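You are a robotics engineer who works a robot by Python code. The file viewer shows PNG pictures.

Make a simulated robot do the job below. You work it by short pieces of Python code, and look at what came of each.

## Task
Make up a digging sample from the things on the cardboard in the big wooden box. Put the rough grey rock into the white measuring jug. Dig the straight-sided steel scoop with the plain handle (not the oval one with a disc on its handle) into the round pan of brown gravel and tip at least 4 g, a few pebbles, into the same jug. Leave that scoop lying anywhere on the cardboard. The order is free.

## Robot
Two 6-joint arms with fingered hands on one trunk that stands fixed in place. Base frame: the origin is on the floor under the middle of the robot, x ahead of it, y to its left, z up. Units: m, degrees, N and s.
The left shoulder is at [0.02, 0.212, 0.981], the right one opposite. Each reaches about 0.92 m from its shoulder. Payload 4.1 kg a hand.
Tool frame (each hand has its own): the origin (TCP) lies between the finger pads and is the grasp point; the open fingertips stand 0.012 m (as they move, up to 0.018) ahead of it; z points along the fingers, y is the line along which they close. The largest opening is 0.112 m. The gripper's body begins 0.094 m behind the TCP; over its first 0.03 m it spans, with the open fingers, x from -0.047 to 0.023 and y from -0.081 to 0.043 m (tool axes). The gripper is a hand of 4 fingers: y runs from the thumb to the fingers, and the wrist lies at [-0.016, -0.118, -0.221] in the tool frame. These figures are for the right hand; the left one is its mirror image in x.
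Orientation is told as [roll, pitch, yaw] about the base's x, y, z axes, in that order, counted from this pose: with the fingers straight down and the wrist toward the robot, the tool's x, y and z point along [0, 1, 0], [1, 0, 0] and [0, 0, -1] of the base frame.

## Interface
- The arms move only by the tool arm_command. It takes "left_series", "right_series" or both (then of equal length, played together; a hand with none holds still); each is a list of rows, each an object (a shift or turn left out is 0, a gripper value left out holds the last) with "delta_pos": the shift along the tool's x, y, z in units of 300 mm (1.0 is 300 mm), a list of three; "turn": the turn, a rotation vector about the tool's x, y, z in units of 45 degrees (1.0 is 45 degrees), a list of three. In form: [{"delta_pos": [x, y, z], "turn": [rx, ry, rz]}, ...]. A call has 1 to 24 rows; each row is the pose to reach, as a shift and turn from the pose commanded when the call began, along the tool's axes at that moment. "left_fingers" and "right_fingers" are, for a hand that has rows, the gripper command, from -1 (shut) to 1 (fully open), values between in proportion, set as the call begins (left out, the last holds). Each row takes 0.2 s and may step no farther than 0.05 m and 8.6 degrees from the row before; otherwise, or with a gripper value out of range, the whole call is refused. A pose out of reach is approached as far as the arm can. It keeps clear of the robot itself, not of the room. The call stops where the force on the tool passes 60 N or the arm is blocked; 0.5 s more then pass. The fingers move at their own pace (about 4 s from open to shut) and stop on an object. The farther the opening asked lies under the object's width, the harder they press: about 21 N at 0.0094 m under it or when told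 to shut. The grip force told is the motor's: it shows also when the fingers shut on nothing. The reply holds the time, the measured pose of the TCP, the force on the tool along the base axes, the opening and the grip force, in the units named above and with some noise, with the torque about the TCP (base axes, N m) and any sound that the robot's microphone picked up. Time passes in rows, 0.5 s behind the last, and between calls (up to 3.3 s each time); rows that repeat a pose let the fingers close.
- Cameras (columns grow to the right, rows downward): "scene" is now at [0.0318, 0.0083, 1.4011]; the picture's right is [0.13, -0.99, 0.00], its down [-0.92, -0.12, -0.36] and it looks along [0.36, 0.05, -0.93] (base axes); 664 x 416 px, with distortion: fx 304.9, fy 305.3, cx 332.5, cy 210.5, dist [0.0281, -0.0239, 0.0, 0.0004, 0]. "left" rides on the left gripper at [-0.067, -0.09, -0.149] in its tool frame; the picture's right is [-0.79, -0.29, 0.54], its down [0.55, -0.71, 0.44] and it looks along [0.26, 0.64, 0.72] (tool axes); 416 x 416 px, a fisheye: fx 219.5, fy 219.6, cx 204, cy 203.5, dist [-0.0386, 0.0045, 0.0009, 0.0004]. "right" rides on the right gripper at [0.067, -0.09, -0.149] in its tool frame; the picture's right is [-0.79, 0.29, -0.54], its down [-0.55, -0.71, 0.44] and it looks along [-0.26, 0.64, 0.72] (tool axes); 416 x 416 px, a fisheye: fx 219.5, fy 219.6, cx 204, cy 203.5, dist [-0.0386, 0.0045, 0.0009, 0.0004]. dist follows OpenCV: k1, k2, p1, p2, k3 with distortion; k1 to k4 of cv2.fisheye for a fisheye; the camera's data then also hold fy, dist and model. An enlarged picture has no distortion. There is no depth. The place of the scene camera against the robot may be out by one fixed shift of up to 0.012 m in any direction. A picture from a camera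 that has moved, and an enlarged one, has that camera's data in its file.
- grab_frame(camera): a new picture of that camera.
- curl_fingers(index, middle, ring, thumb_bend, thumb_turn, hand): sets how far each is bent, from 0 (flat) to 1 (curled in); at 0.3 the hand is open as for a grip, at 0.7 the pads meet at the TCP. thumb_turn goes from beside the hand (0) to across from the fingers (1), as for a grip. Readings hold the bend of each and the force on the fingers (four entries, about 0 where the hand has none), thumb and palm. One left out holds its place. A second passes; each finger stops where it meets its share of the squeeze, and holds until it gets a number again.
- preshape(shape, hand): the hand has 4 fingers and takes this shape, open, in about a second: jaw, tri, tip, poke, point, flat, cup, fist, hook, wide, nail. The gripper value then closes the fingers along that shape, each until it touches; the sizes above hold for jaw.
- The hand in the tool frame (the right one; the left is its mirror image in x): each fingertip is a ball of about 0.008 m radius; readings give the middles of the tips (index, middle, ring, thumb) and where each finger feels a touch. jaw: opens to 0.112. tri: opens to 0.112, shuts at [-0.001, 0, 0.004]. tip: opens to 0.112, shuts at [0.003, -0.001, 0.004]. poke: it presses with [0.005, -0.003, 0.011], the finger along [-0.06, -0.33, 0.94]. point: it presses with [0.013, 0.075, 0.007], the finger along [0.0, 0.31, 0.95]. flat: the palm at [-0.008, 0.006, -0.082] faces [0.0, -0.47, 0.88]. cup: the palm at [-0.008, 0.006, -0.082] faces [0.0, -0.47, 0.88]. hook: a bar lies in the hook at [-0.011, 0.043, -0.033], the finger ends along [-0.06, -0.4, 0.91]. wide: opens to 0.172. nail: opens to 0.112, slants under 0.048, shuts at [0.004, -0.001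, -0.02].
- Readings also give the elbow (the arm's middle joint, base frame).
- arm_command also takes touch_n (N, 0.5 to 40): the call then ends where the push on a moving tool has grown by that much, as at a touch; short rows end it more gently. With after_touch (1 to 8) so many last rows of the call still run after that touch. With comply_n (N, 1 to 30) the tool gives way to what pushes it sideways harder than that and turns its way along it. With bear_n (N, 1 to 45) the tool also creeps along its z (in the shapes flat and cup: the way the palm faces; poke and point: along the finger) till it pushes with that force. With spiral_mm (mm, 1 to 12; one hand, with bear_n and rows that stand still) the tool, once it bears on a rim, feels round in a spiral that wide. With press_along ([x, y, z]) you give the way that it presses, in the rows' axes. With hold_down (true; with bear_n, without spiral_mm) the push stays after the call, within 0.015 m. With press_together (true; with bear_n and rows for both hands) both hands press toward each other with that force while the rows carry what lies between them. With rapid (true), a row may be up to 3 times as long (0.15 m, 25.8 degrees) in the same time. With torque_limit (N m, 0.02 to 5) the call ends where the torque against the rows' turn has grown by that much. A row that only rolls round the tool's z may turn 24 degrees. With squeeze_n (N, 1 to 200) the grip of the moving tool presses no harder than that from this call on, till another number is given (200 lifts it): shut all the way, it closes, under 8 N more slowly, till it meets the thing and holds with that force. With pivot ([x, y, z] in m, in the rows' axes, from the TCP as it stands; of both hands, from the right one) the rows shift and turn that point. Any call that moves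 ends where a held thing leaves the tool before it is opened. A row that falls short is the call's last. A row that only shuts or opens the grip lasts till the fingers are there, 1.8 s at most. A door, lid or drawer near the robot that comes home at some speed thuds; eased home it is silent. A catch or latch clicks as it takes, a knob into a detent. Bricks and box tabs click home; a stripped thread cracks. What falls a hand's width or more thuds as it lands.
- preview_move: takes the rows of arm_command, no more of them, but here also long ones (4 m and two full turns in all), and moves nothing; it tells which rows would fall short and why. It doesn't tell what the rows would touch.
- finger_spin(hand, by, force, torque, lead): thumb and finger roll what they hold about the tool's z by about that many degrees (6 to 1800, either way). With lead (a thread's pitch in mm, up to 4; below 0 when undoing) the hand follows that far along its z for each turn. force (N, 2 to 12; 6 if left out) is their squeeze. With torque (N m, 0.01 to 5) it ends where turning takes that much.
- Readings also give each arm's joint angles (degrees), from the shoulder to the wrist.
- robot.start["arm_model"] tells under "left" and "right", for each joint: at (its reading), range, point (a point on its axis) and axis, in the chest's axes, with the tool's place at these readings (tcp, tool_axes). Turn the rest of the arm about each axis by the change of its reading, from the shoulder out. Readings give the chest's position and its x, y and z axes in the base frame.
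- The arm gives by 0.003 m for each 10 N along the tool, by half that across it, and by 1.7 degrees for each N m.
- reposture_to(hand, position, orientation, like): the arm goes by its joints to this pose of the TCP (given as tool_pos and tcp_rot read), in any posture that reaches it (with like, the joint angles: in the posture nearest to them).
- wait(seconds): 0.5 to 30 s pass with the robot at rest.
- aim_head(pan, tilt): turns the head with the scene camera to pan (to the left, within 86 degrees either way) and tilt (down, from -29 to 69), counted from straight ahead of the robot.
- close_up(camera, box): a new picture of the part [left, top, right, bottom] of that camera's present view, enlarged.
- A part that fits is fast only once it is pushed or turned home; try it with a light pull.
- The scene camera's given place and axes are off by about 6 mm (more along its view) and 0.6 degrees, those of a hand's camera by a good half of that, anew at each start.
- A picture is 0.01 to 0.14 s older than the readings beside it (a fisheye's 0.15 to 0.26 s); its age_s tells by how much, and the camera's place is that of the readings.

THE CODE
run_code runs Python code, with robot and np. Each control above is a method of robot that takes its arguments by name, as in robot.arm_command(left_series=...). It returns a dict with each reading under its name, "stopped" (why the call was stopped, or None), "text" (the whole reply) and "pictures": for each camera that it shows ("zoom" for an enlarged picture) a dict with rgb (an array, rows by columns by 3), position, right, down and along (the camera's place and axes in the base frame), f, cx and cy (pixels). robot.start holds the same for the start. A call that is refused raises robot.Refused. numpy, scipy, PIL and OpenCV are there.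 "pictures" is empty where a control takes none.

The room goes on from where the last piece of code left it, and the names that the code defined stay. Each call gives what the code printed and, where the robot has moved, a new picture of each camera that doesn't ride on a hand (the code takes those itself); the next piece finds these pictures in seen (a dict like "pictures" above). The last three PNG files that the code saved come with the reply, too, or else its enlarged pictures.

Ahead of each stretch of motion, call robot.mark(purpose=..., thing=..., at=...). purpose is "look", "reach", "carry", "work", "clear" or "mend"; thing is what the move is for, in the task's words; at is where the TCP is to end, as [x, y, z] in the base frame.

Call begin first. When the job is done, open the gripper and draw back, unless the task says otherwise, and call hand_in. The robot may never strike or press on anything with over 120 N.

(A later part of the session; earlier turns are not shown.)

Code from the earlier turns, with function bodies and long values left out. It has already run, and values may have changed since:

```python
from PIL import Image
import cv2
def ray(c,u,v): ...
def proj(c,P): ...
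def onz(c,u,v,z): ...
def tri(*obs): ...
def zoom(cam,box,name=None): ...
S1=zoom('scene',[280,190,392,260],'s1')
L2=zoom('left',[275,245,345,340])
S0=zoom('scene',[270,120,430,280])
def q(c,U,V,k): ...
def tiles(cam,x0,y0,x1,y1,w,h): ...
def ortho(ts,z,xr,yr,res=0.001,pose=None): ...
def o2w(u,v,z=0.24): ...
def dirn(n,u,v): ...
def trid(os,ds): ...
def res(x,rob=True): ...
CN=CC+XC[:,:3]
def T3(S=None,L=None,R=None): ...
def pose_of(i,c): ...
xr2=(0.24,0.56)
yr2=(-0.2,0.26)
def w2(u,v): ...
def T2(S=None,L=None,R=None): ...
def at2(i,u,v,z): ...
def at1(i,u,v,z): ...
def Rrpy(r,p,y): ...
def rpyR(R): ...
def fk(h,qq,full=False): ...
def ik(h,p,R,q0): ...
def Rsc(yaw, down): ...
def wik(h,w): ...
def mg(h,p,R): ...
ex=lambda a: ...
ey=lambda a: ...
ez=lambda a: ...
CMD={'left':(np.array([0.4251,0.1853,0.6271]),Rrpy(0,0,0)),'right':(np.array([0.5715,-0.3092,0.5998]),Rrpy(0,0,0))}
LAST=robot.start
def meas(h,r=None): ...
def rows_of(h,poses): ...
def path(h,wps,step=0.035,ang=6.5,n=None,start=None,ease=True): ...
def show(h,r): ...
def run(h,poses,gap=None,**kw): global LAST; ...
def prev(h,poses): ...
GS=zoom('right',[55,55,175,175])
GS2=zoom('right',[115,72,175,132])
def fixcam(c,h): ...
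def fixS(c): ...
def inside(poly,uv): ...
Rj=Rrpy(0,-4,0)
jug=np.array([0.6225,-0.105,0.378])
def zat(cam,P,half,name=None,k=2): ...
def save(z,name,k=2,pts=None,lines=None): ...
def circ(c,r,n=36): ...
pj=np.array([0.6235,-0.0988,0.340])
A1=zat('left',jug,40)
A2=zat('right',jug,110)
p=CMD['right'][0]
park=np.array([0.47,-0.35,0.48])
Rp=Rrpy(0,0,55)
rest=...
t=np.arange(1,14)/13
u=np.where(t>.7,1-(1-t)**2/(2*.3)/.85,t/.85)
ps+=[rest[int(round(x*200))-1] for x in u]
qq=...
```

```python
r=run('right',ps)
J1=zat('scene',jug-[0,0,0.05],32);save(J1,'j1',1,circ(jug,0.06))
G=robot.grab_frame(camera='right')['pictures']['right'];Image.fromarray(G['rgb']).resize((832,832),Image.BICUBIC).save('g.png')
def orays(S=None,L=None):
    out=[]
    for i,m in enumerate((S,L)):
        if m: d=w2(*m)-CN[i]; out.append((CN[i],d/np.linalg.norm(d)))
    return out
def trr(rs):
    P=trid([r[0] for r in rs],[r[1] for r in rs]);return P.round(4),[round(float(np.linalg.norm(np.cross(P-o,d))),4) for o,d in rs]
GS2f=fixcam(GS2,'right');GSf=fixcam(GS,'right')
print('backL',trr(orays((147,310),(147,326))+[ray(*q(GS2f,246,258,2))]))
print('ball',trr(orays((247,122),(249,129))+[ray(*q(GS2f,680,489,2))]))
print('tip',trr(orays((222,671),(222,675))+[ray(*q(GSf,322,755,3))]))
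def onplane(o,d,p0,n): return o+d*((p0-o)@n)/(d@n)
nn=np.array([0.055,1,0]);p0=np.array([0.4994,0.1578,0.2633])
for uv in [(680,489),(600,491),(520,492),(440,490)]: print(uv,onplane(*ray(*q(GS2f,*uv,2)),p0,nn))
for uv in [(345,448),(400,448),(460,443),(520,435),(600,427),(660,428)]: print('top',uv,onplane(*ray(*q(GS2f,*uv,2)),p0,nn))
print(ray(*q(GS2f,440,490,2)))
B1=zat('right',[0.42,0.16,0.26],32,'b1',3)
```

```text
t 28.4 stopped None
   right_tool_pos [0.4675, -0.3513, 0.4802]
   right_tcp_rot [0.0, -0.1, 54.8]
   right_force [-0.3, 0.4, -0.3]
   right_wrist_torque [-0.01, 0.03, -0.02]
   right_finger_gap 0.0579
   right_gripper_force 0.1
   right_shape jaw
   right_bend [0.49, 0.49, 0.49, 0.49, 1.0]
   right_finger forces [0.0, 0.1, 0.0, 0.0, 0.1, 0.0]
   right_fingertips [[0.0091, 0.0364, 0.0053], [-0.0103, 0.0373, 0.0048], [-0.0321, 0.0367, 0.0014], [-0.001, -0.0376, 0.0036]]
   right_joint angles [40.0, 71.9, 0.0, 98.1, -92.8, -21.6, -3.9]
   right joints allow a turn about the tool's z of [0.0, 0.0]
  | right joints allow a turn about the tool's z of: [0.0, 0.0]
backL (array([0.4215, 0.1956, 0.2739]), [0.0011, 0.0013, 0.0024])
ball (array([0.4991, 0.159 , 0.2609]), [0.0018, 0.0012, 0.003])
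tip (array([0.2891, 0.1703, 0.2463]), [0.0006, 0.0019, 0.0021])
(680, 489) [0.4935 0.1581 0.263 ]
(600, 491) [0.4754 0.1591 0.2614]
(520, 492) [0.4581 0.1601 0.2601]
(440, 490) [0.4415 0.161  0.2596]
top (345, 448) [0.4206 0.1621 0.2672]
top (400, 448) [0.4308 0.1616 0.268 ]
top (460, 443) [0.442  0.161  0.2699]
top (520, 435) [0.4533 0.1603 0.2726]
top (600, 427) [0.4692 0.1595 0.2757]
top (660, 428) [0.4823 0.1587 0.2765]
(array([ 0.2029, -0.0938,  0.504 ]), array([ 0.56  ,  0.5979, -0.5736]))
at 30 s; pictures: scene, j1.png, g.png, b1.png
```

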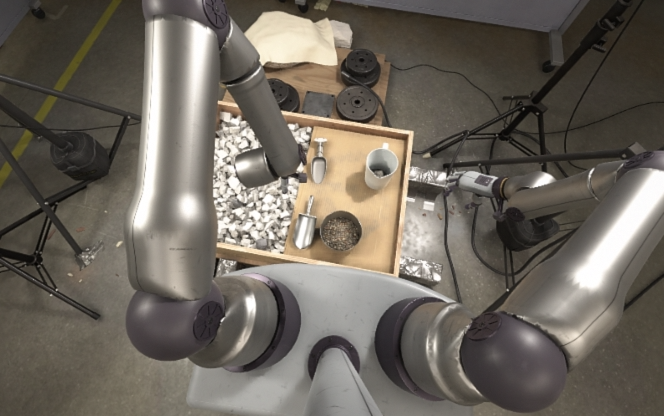

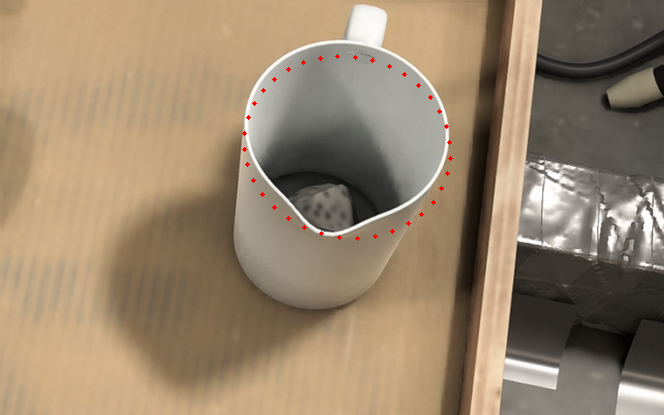

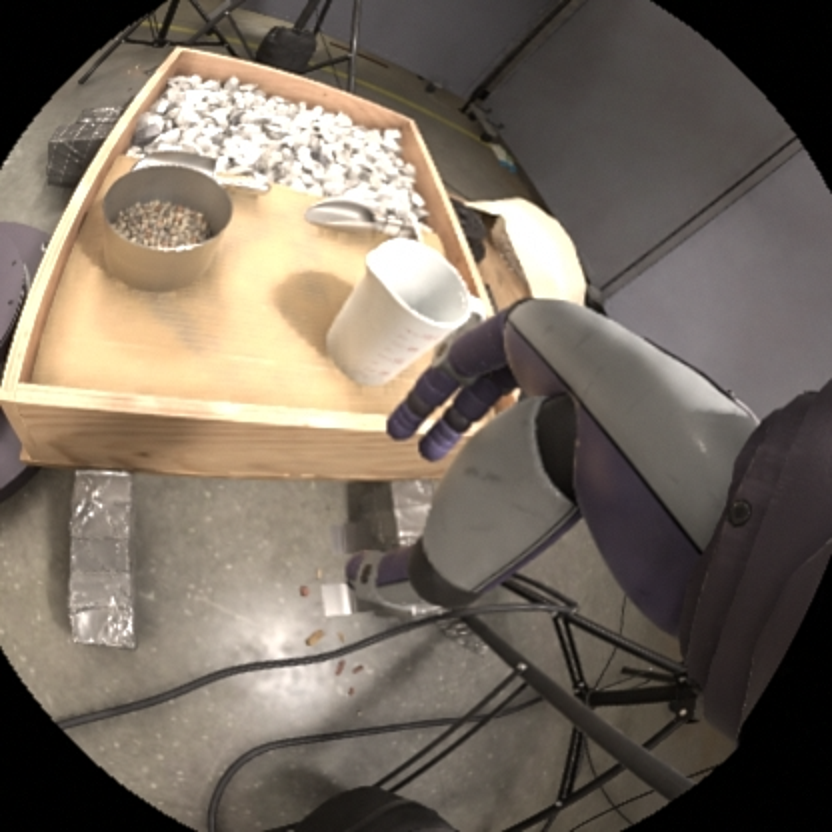

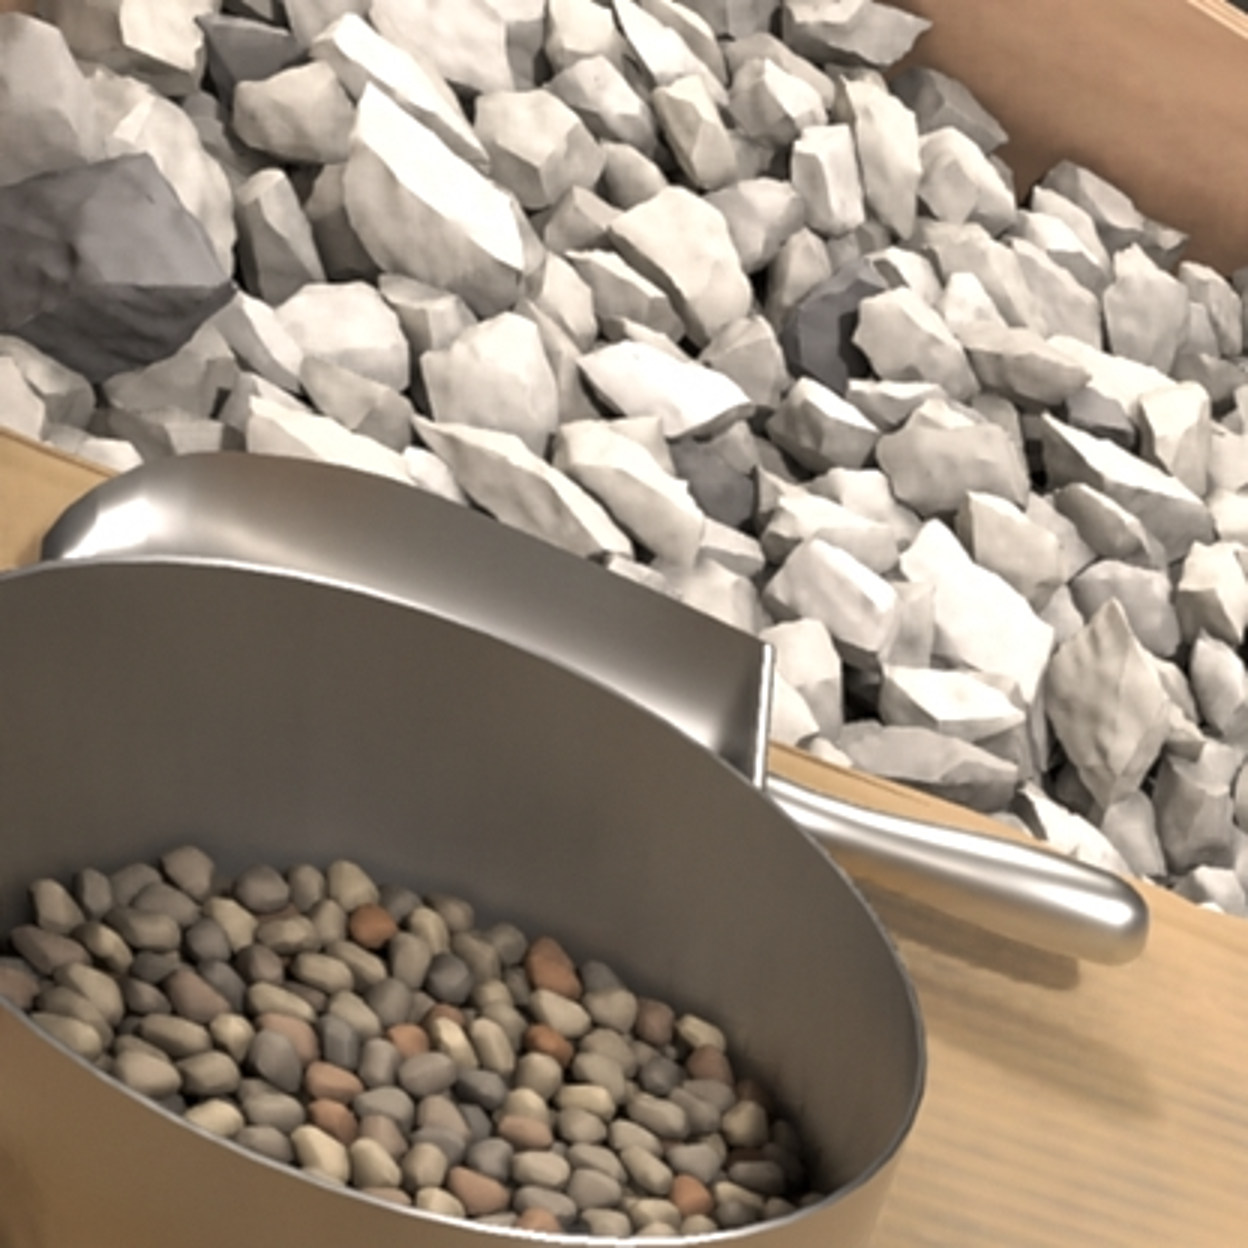

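```python
S1b=zoom('scene',[280,190,392,260]);print(S1b['position'],S1b['right'],S1b['along'])
Image.fromarray(np.vstack([S1['rgb'],S1b['rgb']])).save('cmp.png')
print('backL',trr(orays((147,310),(147,326))+[ray(*q(B1,768,646,3))]))
print('ball',trr(orays((247,122),(249,129))+[ray(*q(B1,1103,917,3))]))
for uv in [(1103,917),(1000,885),(900,850),(840,828)]: print(uv,onplane(*ray(*q(B1,*uv,3)),p0,nn))
```

```text
[0.0318 0.0083 1.4011] [ 0.1334 -0.9911  0.    ] [ 0.3591  0.0483 -0.932 ]
backL (array([0.4225, 0.1952, 0.272 ]), [0.0006, 0.0006, 0.0011])
ball (array([0.4998, 0.1582, 0.2598]), [0.0011, 0.0006, 0.0016])
(1103, 917) [0.4982 0.1579 0.2594]
(1000, 885) [0.474  0.1592 0.2573]
(900, 850) [0.4513 0.1604 0.2562]
(840, 828) [0.4382 0.1612 0.2559]
at 33 s; pictures: cmp.png
```

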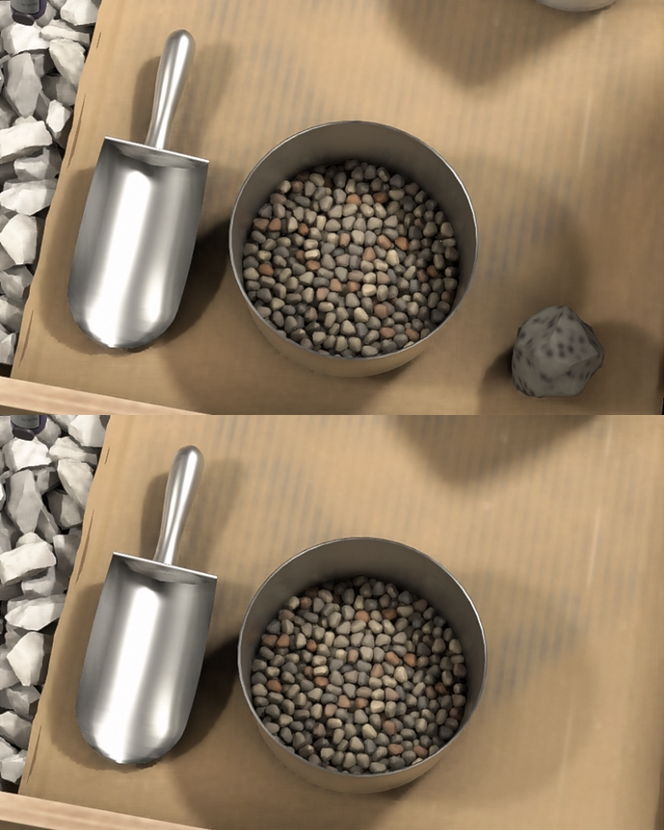

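```python
def shift(a,b,pts,h=22):
    ga=cv2.cvtColor(a,cv2.COLOR_RGB2GRAY);gb=cv2.cvtColor(b,cv2.COLOR_RGB2GRAY)
    for n,(u,v) in pts.items():
        t=ga[v-h:v+h,u-h:u+h];u0,v0=max(0,u-h-16),max(0,v-h-16);s=gb[v0:v+h+16,u0:u+h+16]
        m=cv2.matchTemplate(cv2.resize(s,None,fx=4,fy=4,interpolation=cv2.INTER_CUBIC),cv2.resize(t,None,fx=4,fy=4,interpolation=cv2.INTER_CUBIC),cv2.TM_CCOEFF_NORMED);_,mx,_,l=cv2.minMaxLoc(m)
        print(n,l[0]/4+u0-(u-h),l[1]/4+v0-(v-h),round(mx,2))
S0b=zoom('scene',[270,120,430,280])
shift(S0['rgb'],S0b['rgb'],dict(corner=(485,40),floorbits=(560,245),pan=(305,290),rocks=(80,260),oval=(248,110),thumb=(165,170),foil=(520,380),lcam=(205,148),chest=(200,385)))
L2b=zoom('left',[275,245,345,340]);print(L2b['position'],L2b['along'],L2['position'],L2['along'])
shift(L2['rgb'],L2b['rgb'],dict(scoop=(100,140),peb=(340,140),rocks=(60,300)))
```

```text
corner 0.0 0.0 1.0
floorbits 0.0 0.0 1.0
pan 3.75 0.5 0.94
rocks 0.0 0.0 0.97
oval 4.0 0.25 0.99
thumb 0.25 0.0 0.86
foil 0.0 0.0 1.0
lcam 0.25 0.0 0.88
chest 0.0 0.0 1.0
[0.3343 0.1184 0.7767] [ 0.6423  0.2588 -0.7214] [0.3343 0.1184 0.7767] [ 0.6423  0.2588 -0.7213]
scoop 6.75 -3.75 1.0
peb 9.0 -3.5 0.99
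rocks 5.5 -2.25 0.88
at 37 s; pictures: 146_zoom.png, 147_zoom.png
```

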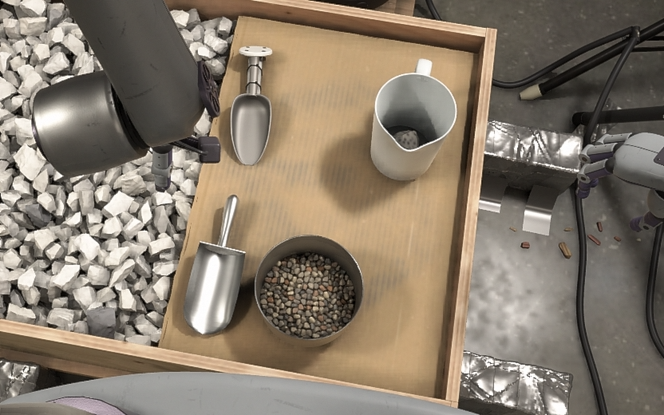

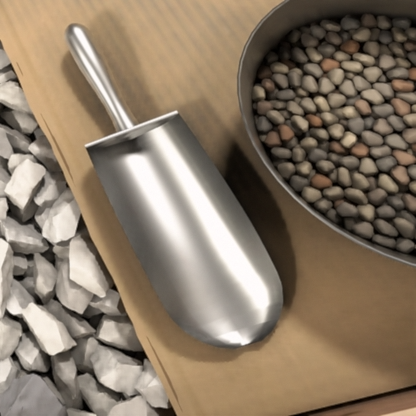

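```python
S1c=fixS(zoom('scene',[280,190,392,260]));shift(S1b['rgb'],S1c['rgb'],dict(pan=(360,250),scoop=(165,150)))
L2c=fixcam(zoom('left',[275,245,345,340]),'left');L4=fixcam(zoom('left',[325,225,405,315]),'left')
for n,T in (('S',[S1c]),('L',[L2c,L4])): Image.fromarray(ortho(T,0.235,xr2,yr2,0.0004)).save('p'+n+'.png')
```

```text
pan 0.0 0.0 1.0
scoop 0.0 0.0 1.0
at 40 s; pictures: pS.png, pL.png
```

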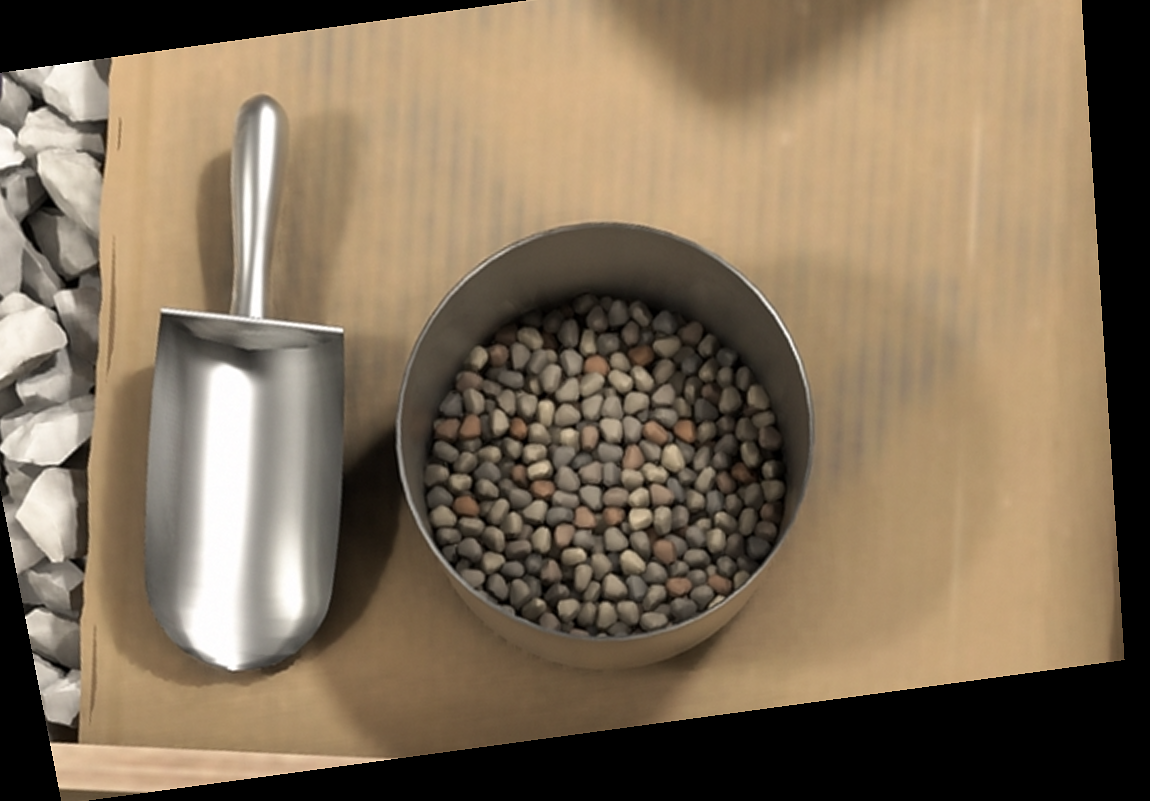

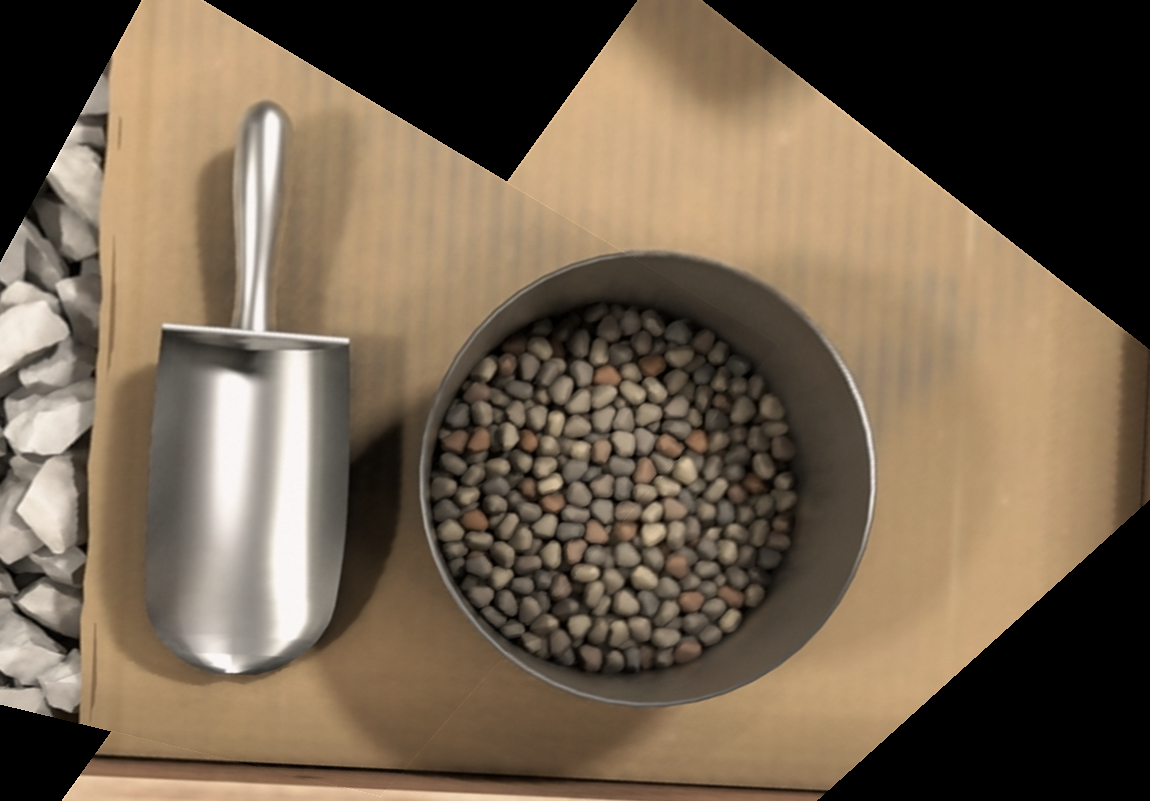

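```python
for nm,ex_ in (('B1',ray(*q(B1,768,646,3))),('GS',ray(*q(GS2f,246,258,2)))): print('backL',nm,trr(orays((161,309),(162,325))+[ex_]))
for nm,ex_ in (('B1',ray(*q(B1,1103,917,3))),('GS',ray(*q(GS2f,680,489,2)))): print('ball',nm,trr(orays((262,121),(265,128))+[ex_]))
print('backR',trr(orays((344,329),(350,340))))
print('pan',T2((606,429),(648,478)))
p0=np.array([0.4994,0.1522,0.2633])
for uv in [(1103,917),(1000,885),(900,850),(840,828)]: print(uv,onplane(*ray(*q(B1,*uv,3)),p0,nn))
for uv in [(680,489),(600,491),(520,490),(440,488)]: print(uv,onplane(*ray(*q(GS2f,*uv,2)),p0,nn))
def dens(P,n=30): P=np.array(P,float);return np.vstack([np.linspace(a,b,n,endpoint=False) for a,b in zip(P[:-1],P[1:])])
outL_left=dens([(162,325),(155,400),(149,480),(146,560),(147,610),(156,638),(178,658),(205,670),(232,675)])
outL_right=dens([(232,675),(262,672),(290,661),(315,643),(332,615),(343,560),(349,480),(351,400),(350,340)])
def edge3(uv,out):
    r0=ray(*q(GSf,*uv,3));best=min((trr(orays(L=tuple(m))+[r0]) for m in out),key=lambda t:t[1][0]);return best
EL=[edge3(uv,outL_left) for uv in[(886,595),(800,578),(700,561),(600,549),(520,551),(440,563),(385,582),(345,612),(320,660),(312,715)]]
ER=[edge3(uv,outL_right) for uv in[(320,760),(345,805),(385,838),(440,865),(500,876),(560,873),(660,857)]]
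for e in EL+ER: print(e)
```

```text
backL B1 (array([0.4219, 0.1892, 0.2757]), [0.0003, 0.0009, 0.0011])
backL GS (array([0.42  , 0.19  , 0.2777]), [0.0019, 0.0026, 0.0045])
ball B1 (array([0.4984, 0.1517, 0.2643]), [0.001, 0.0009, 0.0018])
ball GS (array([0.4968, 0.1535, 0.265 ]), [0.0031, 0.0028, 0.0058])
backR (array([0.4197, 0.1199, 0.2606]), [0.0001, 0.0001])
pan (array([0.364 , 0.0175, 0.3139]), [0.0003, 0.0003])
(1103, 917) [0.4968 0.1523 0.2632]
(1000, 885) [0.4729 0.1537 0.2611]
(900, 850) [0.4504 0.1549 0.2601]
(840, 828) [0.4374 0.1556 0.2598]
(680, 489) [0.4874 0.1529 0.268 ]
(600, 491) [0.4697 0.1538 0.2665]
(520, 490) [0.4526 0.1548 0.2657]
(440, 488) [0.4364 0.1557 0.2651]
(array([0.4138, 0.1894, 0.2797]), [0.0001, 0.0001])
(array([0.3916, 0.1911, 0.2809]), [0.0002, 0.0002])
(array([0.369 , 0.1929, 0.2813]), [0.0, 0.0])
(array([0.3477, 0.1937, 0.2812]), [0.0002, 0.0002])
(array([0.3328, 0.1947, 0.278 ]), [0.0001, 0.0001])
(array([0.318 , 0.1951, 0.2732]), [0.0001, 0.0001])
(array([0.3074, 0.1926, 0.2698]), [0.0001, 0.0001])
(array([0.2983, 0.1846, 0.2686]), [0.0009, 0.0009])
(array([0.2959, 0.1872, 0.2541]), [0.0024, 0.0024])
(array([0.2946, 0.1895, 0.2381]), [0.0026, 0.0026])
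(array([0.2884, 0.1671, 0.2477]), [0.0028, 0.0028])
(array([0.2897, 0.1672, 0.2369]), [0.0005, 0.0005])
(array([0.2916, 0.1552, 0.2404]), [0.0, 0.0])
(array([0.2967, 0.1431, 0.2453]), [0.0001, 0.0001])
(array([0.3038, 0.1335, 0.2519]), [0.0, 0.0])
(array([0.3124, 0.1282, 0.2577]), [0.0001, 0.0001])
(array([0.3297, 0.1237, 0.2658]), [0.0001, 0.0001])
at 40 s; pictures: none, as the robot has not moved
```

```python
hc=np.array([0.447,0.155,0.2595])
for a in (10,13,16):
    print(a,[(b,mg('left',hc+[0,0,0.0],Rrpy(0,0,-93)@ex(a)@ey(b))) for b in(4,6,8,10)])
Rs0=Rrpy(0,0,-93)@ex(11);tip0=np.array([0.290,0.1665,0.2375])
Rg=Rrpy(0,0,-93)@ex(12)@ey(8);pgS=hc-Rg[:,2]*0.0015
Rst=Rs0.T@Rg;pst=Rs0.T@(pgS-tip0);print(pst)
def sp(tip,yaw,pitch,roll=0):
    Rs=Rrpy(0,0,yaw)@ey(pitch)@ex(roll);return np.array(tip)+Rs@pst,Rs@Rst
pan=np.array([0.364,0.0175,0]);jug=np.array([0.632,-0.1045,0.378])
fw=lambda yaw:-Rrpy(0,0,yaw)[:,0]
for yaw in(-90,-75,-60,-45):
    qq=[5,107,0,92,-30,-63,-96];print('yaw',yaw)
    for d,z,pt in[(-0.03,0.33,45),(-0.025,0.268,55),(0,0.243,48),(0.03,0.241,38),(0.048,0.246,30),(0.056,0.27,20),(0.056,0.34,-5)]:
        qq,e=ik('left',*sp(pan+fw(yaw)*d+[0,0,z],yaw,pt),qq);print('  ',qq,e)
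for yaw in(-40,-30,-20,-10,0):
    qq=[0,107,0,50,60,-23,-60];print('pour yaw',yaw)
    for d,z,pt in[(-0.02,0.41,-5),(-0.01,0.39,10),(-0.01,0.375,25),(-0.01,0.365,40),(-0.01,0.36,50)]:
        qq,e=ik('left',*sp(np.r_[jug[:2],z]+fw(yaw)*d,yaw,pt),qq);print('  ',qq,e)
```

```text
10 [(4, array([ 15.5, 118.7,  35.1])), (6, array([ 15.8, 117.3,  39.4])), (8, array([ 16.1, 116.2,  42.9])), (10, array([ 16.5, 115.4,  45.8]))]
13 [(4, array([ 13.9, 117.8,  38.1])), (6, array([ 14.2, 116.6,  42. ])), (8, array([ 14.6, 115.6,  45.2])), (10, array([ 14.9, 114.9,  48. ]))]
16 [(4, array([ 12.4, 117.3,  40.3])), (6, array([ 12.6, 116.2,  43.9])), (8, array([ 12.9, 115.3,  47. ])), (10, array([ 13.3, 114.7,  49.7]))]
[ 0.1572 -0.001  -0.0237]
yaw -90
   [ -0.6  99.7   0.  104.8 -23.6 -70.7 -98.7] 0.0
   [   6.2  112.2    0.    96.4  -30.5  -80.8 -108.8] 0.0
   [   6.8  113.7    0.    92.1  -29.7  -72.8 -103.9] 0.0
   [  5.5 111.9   0.   91.3 -27.7 -62.8 -96.7] 0.0
   [  4.6 110.3   0.   89.7 -27.5 -53.6 -90.1] 0.0
   [  3.1 106.7   0.   87.7 -30.  -40.9 -79.4] 0.0
   [  9.1 105.    0.   73.3 -96.5 -16.3  -3.9] 0.0
yaw -75
   [ -4.7 102.2   0.  105.   -8.5 -80.3 -93.3] 0.0
   [  -1.8  116.     0.    94.1  -11.8  -90.9 -101. ] 0.0
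   [ -0.2 117.2   0.   90.3 -12.4 -82.6 -97.1] 0.0
   [  0.1 114.8   0.   90.5 -12.1 -72.4 -91. ] 0.0
   [  0.7 112.5   0.   90.  -13.1 -63.1 -85.8] 0.0
   [  1.4 107.9   0.   89.5 -15.8 -50.1 -77.9] 0.0
   [  6.6 102.5   0.   80.4 -51.6 -19.9 -33.5] 0.0
yaw -60
   [-10.  105.    0.  103.1   8.1 -86.4 -84.9] 0.0
   [-11.  118.    0.   90.6   9.  -93.4 -90. ] 0.648
   [ -8.2 118.    0.   88.7   6.3 -85.2 -87.2] 1.051
   [ -7.  117.9   0.   87.2   5.  -77.9 -82.4] 0.0
   [ -4.7 115.2   0.   88.2   2.  -69.8 -78.4] 0.0
   [ -1.5 109.7   0.   90.1  -2.6 -58.4 -72.9] 0.0
   [  6.8 101.5   0.   85.3 -28.  -27.9 -44.2] 0.0
yaw -45
   [-15.7 107.6   0.   99.3  25.7 -87.6 -76. ] 0.0
   [-19.3 118.    0.   86.4  30.3 -89.  -81.1] 1.648
   [-16.2 118.    0.   85.2  26.2 -82.  -78.5] 2.104
   [-13.7 118.    0.   84.7  22.4 -76.4 -73.8] 1.057
   [-11.  117.9   0.   84.2  18.5 -72.3 -70.2] 0.0
   [ -5.5 112.    0.   89.   10.9 -64.3 -65.5] 0.0
   [  7.3 101.5   0.   90.3 -13.3 -38.3 -45.9] 0.0
pour yaw -40
   [  2.3 113.9   0.   28.8 -94.3  -4.1  46.8] 4.912
   [ -3.1 116.9   0.   23.5 -93.    5.9  40.5] 1.897
   [  -6.2  118.     0.    24.7 -121.7   18.6   62.4] 0.027
   [ -10.6  115.3    0.    38.1 -139.1   39.    75.3] 0.0
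   [ -14.2  118.     0.    38.5 -140.    49.7   73.2] 0.286
pour yaw -30
   [  2.1 113.6   0.   30.2 -89.3   0.5  49.9] 2.309
   [ -4.1 117.2   0.   24.1 -93.7  13.5  49.8] 0.08
   [  -7.   111.9    0.    40.2 -128.5   30.8   79.2] 0.0
   [ -14.   117.     0.    36.8 -126.3   46.2   73.1] 0.0
   [ -17.4  118.     0.    39.5 -128.9   55.4   72.6] 1.035
pour yaw -20
   [ -2.6 117.    0.   20.3 -46.8  11.8  18.8] 0.0
   [ -6.4 118.    0.   24.1 -90.5  22.9  56.2] 1.427
   [  -9.3  110.1    0.    46.9 -123.1   40.1   85.2] 0.0
   [ -17.   118.     0.    35.9 -115.8   52.7   73.1] 0.384
   [ -20.2  118.     0.    39.6 -118.7   60.2   73. ] 1.941
pour yaw -10
   [   4.5  107.1    0.    28.6  123.5  -11.9 -149.6] 0.0
   [  -6.5  108.3    0.    26.8   98.6  -28.1 -126.8] 0.0
   [ -14.   117.     0.    10.4   99.2  -44.  -136.1] 0.0
   [ -21.1  118.     0.    12.3   90.   -53.7 -133.1] 2.092
   [ -25.3  118.     0.    15.1   85.2  -58.8 -132.4] 3.965
pour yaw 0
   [ -1.8 103.    0.   41.4  84.1 -19.6 -96.4] 0.0
   [  -9.5  106.6    0.    33.9   92.1  -36.  -108.8] 0.0
   [ -15.9  118.     0.     9.5  100.9  -52.5 -129.4] 0.114
   [ -22.2  118.     0.    11.8   94.3  -60.6 -129.3] 2.917
   [ -25.9  118.     0.    13.6   90.8  -64.6 -130.7] 5.125
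at 40 s; pictures: none, as the robot has not moved
```

```python
for roll in(0,-10,-20,-30):
  for yaw in(-30,-20,-10,0,10):
    out=[]
    for d,z,pt,f in[(-0.025,0.41,-5,.5),(-0.015,0.395,10,.6),(-0.015,0.38,25,.8),(-0.015,0.372,40,1),(-0.015,0.37,50,1)]:
        qq,e=ik('left',*sp(np.r_[jug[:2],z]+fw(yaw)*d,yaw,pt,roll*f),[0,107,0,50,70,-23,-80]);out.append('%5.1f %3.0f %3.0f %3.0f%s'%(qq[1],qq[3],qq[4],qq[5],'!' if e>0.01 else ' '))
    print(roll,yaw,' | '.join(out))
```

```text
0 -30 113.5  30 -90   0! | 111.3  17 124 -14! | 118.0   4 111 -26! | 118.0  10  84 -38! | 118.0  16  74 -47!
0 -20 109.1  25 137  -8! | 111.9  15 120 -22  | 114.8  12  99 -35  | 118.0  11  87 -47! | 118.0  15  80 -53!
0 -10 106.9  29 124 -12  | 106.8  29  97 -28  | 114.0  16  96 -44  | 118.0  11  91 -54! | 118.0  14  86 -60!
0 0 102.6  42  83 -19  | 105.1  36  91 -36  | 115.4  14  99 -52  | 118.0  11  95 -62! | 118.0  12  91 -66!
0 10 101.2  51  73 -29  | 104.9  40  92 -44  | 118.0  10 103 -61! | 118.0  10  99 -68! | 118.0  11  96 -72!
-10 -30 116.0  26 -91  -3! | 111.6  18 124  -8! | 110.0  27  65 -23  | 112.3  32  53 -41  | 117.1  26  55 -48 
-10 -20 118.0  18 -35   9! | 107.4  28  84 -17  | 108.9  33  67 -34  | 114.6  27  65 -47  | 118.0  23  66 -54!
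-10 -10 105.2  35  80 -11  | 105.0  39  72 -28  | 109.2  34  73 -43  | 118.0  19  76 -54! | 118.0  21  74 -60!
-10 0 102.5  49  57 -24  | 104.4  44  73 -38  | 110.7  32  80 -51  | 118.0  18  83 -61! | 118.0  19  81 -65!
-10 10 102.0  56  59 -35  | 105.0  46  79 -46  | 113.4  27  89 -59  | 118.0  17  89 -67! | 118.0  17  88 -70!
-20 -30 118.0  23 -76  -6! | 110.9  20  88  -4  | 108.4  42  30 -32  | 110.7  47  28 -50  | 113.9  43  33 -56 
-20 -20 109.4  30  36  -5! | 106.3  40  45 -23  | 108.0  45  42 -41  | 112.3  43  42 -54  | 117.0  35  48 -58 
-20 -10 104.9  45  37 -20  | 104.9  47  50 -34  | 108.7  45  54 -48  | 115.0  36  56 -58  | 118.0  30  60 -62!
-20 0 103.3  55  42 -32  | 105.0  50  59 -43  | 110.4  42  65 -55  | 118.0  28  68 -63! | 118.0  27  69 -66!
-20 10 103.4  60  50 -41  | 106.1  50  68 -50  | 113.1  36  76 -61  | 118.0  26  77 -68! | 118.0  24  78 -71!
-30 -30 118.0  24 -51 -10! | 109.3  39   9 -22  | 109.0  50  11 -44  | 111.6  54  10 -60  | 113.7  52  15 -65 
-30 -20 108.9  40   6 -18  | 106.5  48  24 -33  | 109.0  52  25 -50  | 113.2  51  25 -63  | 116.1  46  30 -66 
-30 -10 105.4  52  22 -30  | 105.9  53  36 -42  | 110.0  51  39 -56  | 115.5  46  39 -66  | 118.0  40  44 -68!
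-30 0 104.6  59  33 -40  | 106.5  54  48 -50  | 111.9  48  52 -61  | 118.0  39  53 -69! | 118.0  37  56 -70!
-30 10 105.4  62  44 -48  | 108.1  53  60 -56  | 114.7  41  65 -66  | 118.0  36  64 -72! | 118.0  33  67 -73!
at 40 s; pictures: none, as the robot has not moved
```

```python
hov=pgS-Rg[:,2]*0.045
ps=path('left',[([0.43,0.155,0.42],Rrpy(0,0,-78)@ex(9)@ey(8)),(hov,Rg)],ang=7)
qq=LAST['left_joint angles']
for a in ps+[(pgS,Rg)]: qq,e=ik('left',*a,qq);print(qq,e)
print(len(ps),prev('left',ps+[(pgS,Rg)]))
```

```text
[ -4.2  61.3   0.  133.5  22.4 -54.6 -23.2] 0.0
[ -3.6  61.3   0.  133.6  20.4 -54.1 -24.9] 0.0
[ -2.6  61.5   0.  133.5  17.2 -53.2 -27.8] 0.0
[ -1.2  61.9   0.  133.1  12.9 -51.7 -31.8] 0.0
[  0.6  62.8   0.  132.1   8.  -49.5 -36.7] 0.0
[  2.2  64.1   0.  130.5   3.3 -47.  -41.4] 0.0
[  3.8  65.8   0.  128.4  -1.  -44.2 -45.9] 0.0
[  5.1  67.8   0.  125.9  -4.9 -41.2 -50.2] 0.0
[  6.4  70.1   0.  123.   -8.4 -38.1 -54.2] 0.0
[  7.5  72.7   0.  119.7 -11.8 -34.8 -58. ] 0.0
[  8.4  75.5   0.  116.  -14.9 -31.5 -61.4] 0.0
[  9.2  78.5   0.  112.1 -17.9 -28.1 -64.5] 0.0
[ 10.   81.7   0.  107.8 -20.9 -24.7 -67.1] 0.0
[ 10.6  85.1   0.  103.3 -24.1 -21.3 -69.3] 0.0
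[ 11.3  88.8   0.   98.1 -27.9 -17.8 -70.5] 0.0
[ 12.4  93.5   0.   91.6 -33.4 -14.3 -69.9] 0.0
[ 13.5  97.8   0.   85.6 -40.4 -11.4 -67. ] 0.0
[ 14.7 101.2   0.   80.9 -47.9  -9.4 -62.6] 0.0
[ 15.6 103.2   0.   78.1 -54.1  -8.3 -58.5] 0.0
[ 15.9 103.9   0.   77.1 -56.5  -8.  -56.8] 0.0
[  27.5  112.7    0.    60.3 -124.7   -8.8    0.4] 0.0
20 every row is in reach
left fingertips at the last pose, as now bent (base frame): [[0.433, 0.094, 0.242], [0.455, 0.092, 0.245], [0.477, 0.089, 0.252], [0.451, 0.217, 0.272]]
at 44 s; pictures: scene
```

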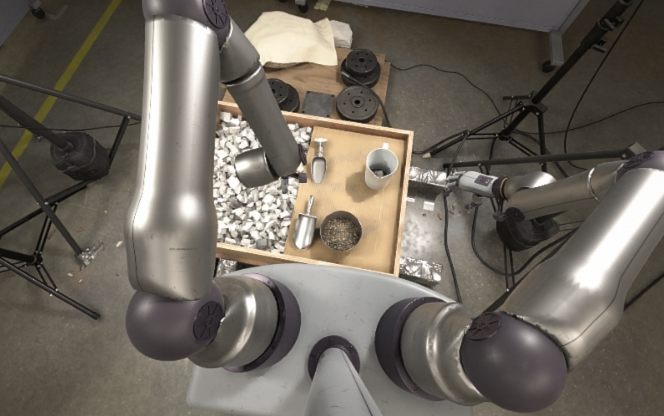

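```python
robot.mark(purpose='reach',thing='straight-sided steel scoop',at=pgS.tolist())
r=run('left',ps,gap=0.036)
G=robot.grab_frame(camera='left')['pictures']['left'];Image.fromarray(G['rgb']).resize((832,832),Image.BICUBIC).save('g.png')
KP=np.array([[0.4222,0.1893,0.2745],[0.4197,0.1199,0.2606],[0.4984,0.152,0.2635],hc,[0.43,0.156,0.259],[0.473,0.1537,0.261],tip0])
C1=zat('left',[0.42,0.155,0.26],70);save(C1,'c1',3,KP)
p,R=meas('left');FT=np.array(r['left_fingertips'])@R.T+p
C2=zat('right',[0.45,0.155,0.29],22);save(C2,'c2',2,np.vstack([KP,FT]))
```

```text
t 48.3 stopped None
   left_tool_pos [0.4407, 0.146, 0.3033]
   left_tcp_rot [7.9, 12.1, -93.3]
   left_force [0.8, 0.8, 0.6]
   left_wrist_torque [-0.01, 0.01, 0.04]
   left_finger_gap 0.0367
   left_gripper_force 0.0
   left_shape jaw
   left_bend [0.57, 0.57, 0.57, 0.57, 1.0]
   left_finger forces [0.0, 0.1, 0.1, 0.0, 0.1, 0.1]
   left_fingertips [[-0.0082, 0.026, 0.0036], [0.0111, 0.0255, 0.005], [0.0306, 0.026, -0.0005], [-0.0008, -0.026, 0.0031]]
   left_joint angles [15.9, 103.9, 0.0, 77.1, -56.4, -7.9, -57.0]
   left joints allow a turn about the tool's z of [0.0, -100.0]
  | left joints allow a turn about the tool's z of: [0.0, -100.0]
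at 50 s; pictures: scene, g.png, c1.png, c2.png
```

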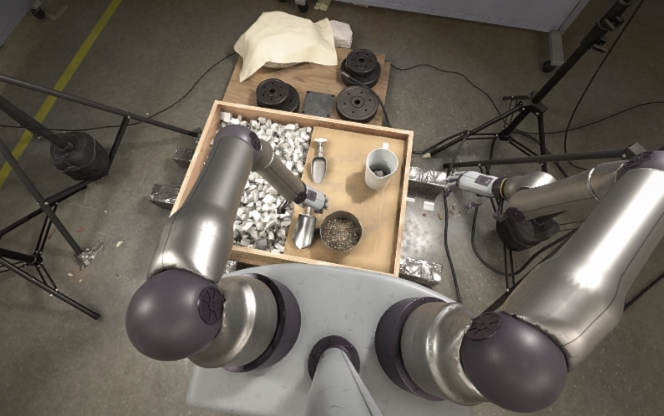

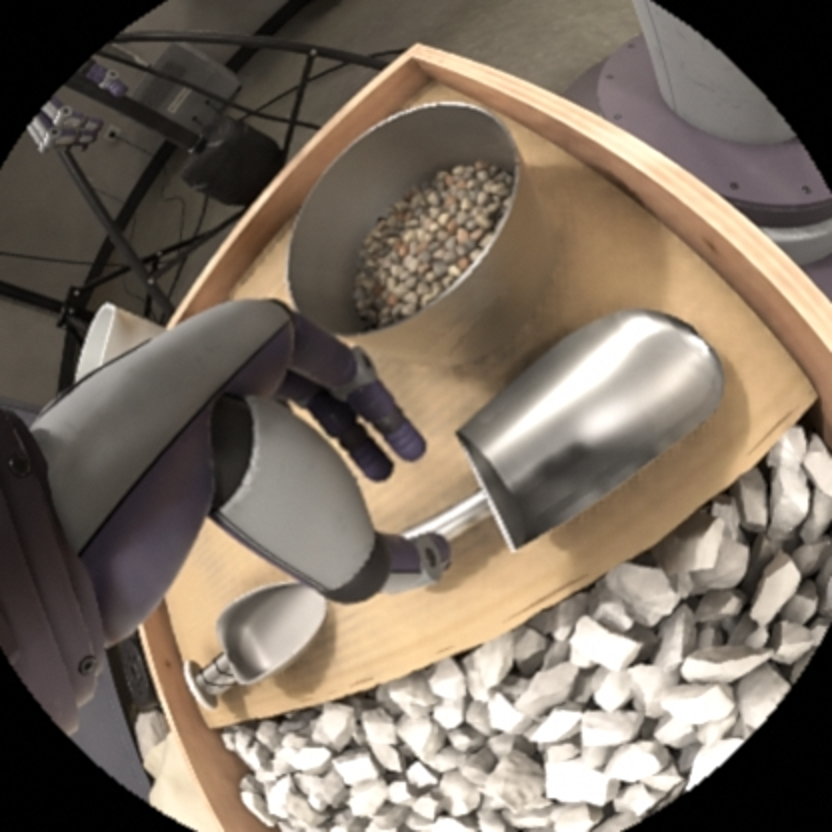

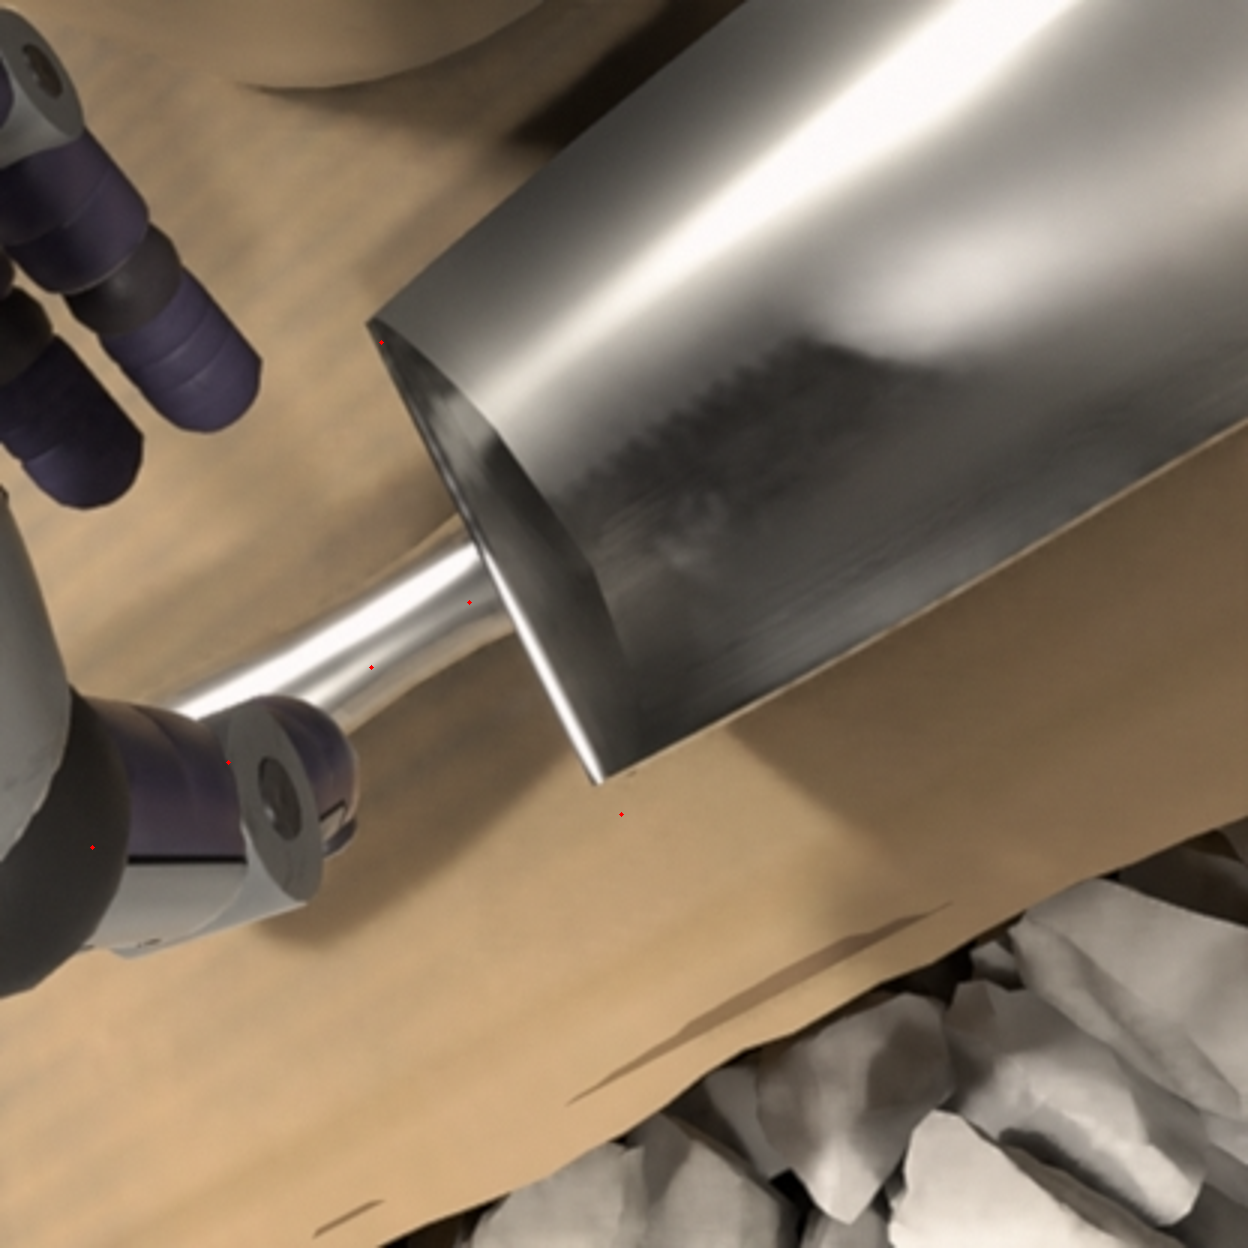

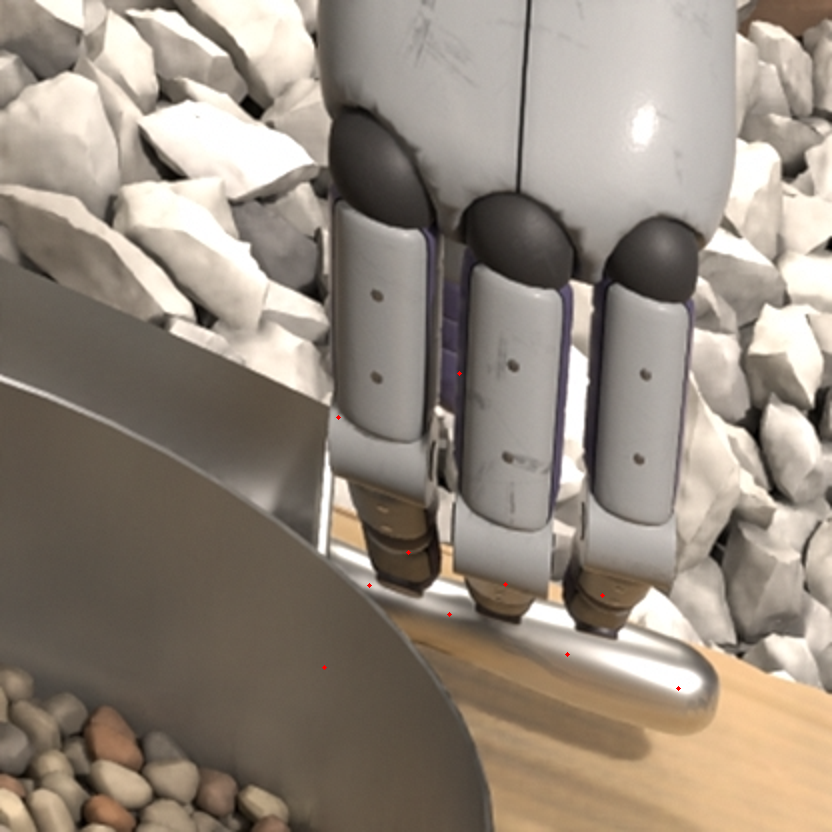

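```python
C1raw=dict(C1);C1raw.update({k:G[k] for k in('position','right','down','along')})
print('tips fixed',proj(C1,FT)*3+1,'\nraw',proj(C1raw,FT)*3+1)
print('KP raw',proj(C1raw,KP)*3+1)
for c in (C1,C1raw):
    print('L',trr(orays((161,309),(162,325))+[ray(*q(B1,768,646,3)),ray(*q(c,599,783,3))]), onz(*q(c,599,783,3),0.2745))
    print('R',trr(orays((344,329),(350,340))+[ray(*q(c,370,321,3))]),onz(*q(c,370,321,3),0.2606))
    print('h',onz(*q(c,455,583,3),0.259),onz(*q(c,350,653,3),0.2595))
C3=zat('scene',[0.43,0.15,0.27],18);save(C3,'c3',2,np.vstack([KP,FT]))
C4=zat('left',[0.35,0.16,0.25],80);save(C4,'c4',3,KP)
```

```text
tips fixed [[197.1295 376.6947]
 [ 86.3074 461.8323]
 [-54.7111 521.073 ]
 [277.4713 788.8005]] 
raw [[216.8858 371.7554]
 [106.2552 456.4158]
 [-33.8883 515.4416]
 [301.9929 778.8647]]
KP raw [[ 639.8171  803.0385]
 [ 396.0469  337.2874]
 [ 109.2748  838.6574]
 [ 387.2565  659.8096]
 [ 485.4227  594.964 ]
 [ 244.6576  754.4438]
 [1551.7997  -39.4298]]
L (array([0.4215, 0.1878, 0.2773]), [0.0012, 0.0015, 0.0012, 0.002]) [0.4224 0.1854 0.2745]
R (array([0.4179, 0.1195, 0.2664]), [0.0003, 0.0009, 0.0007]) [0.4193 0.1164 0.2606]
h [0.4302 0.1529 0.259 ] [0.4486 0.1517 0.2595]
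L (array([0.422 , 0.1876, 0.2778]), [0.0013, 0.0013, 0.0018, 0.0026]) [0.4251 0.1851 0.2745]
R (array([0.4181, 0.1194, 0.2687]), [0.0011, 0.0005, 0.0008]) [0.4216 0.1153 0.2606]
h [0.4328 0.1522 0.259 ] [0.4514 0.1511 0.2595]
at 54 s; pictures: c3.png, c4.png
```

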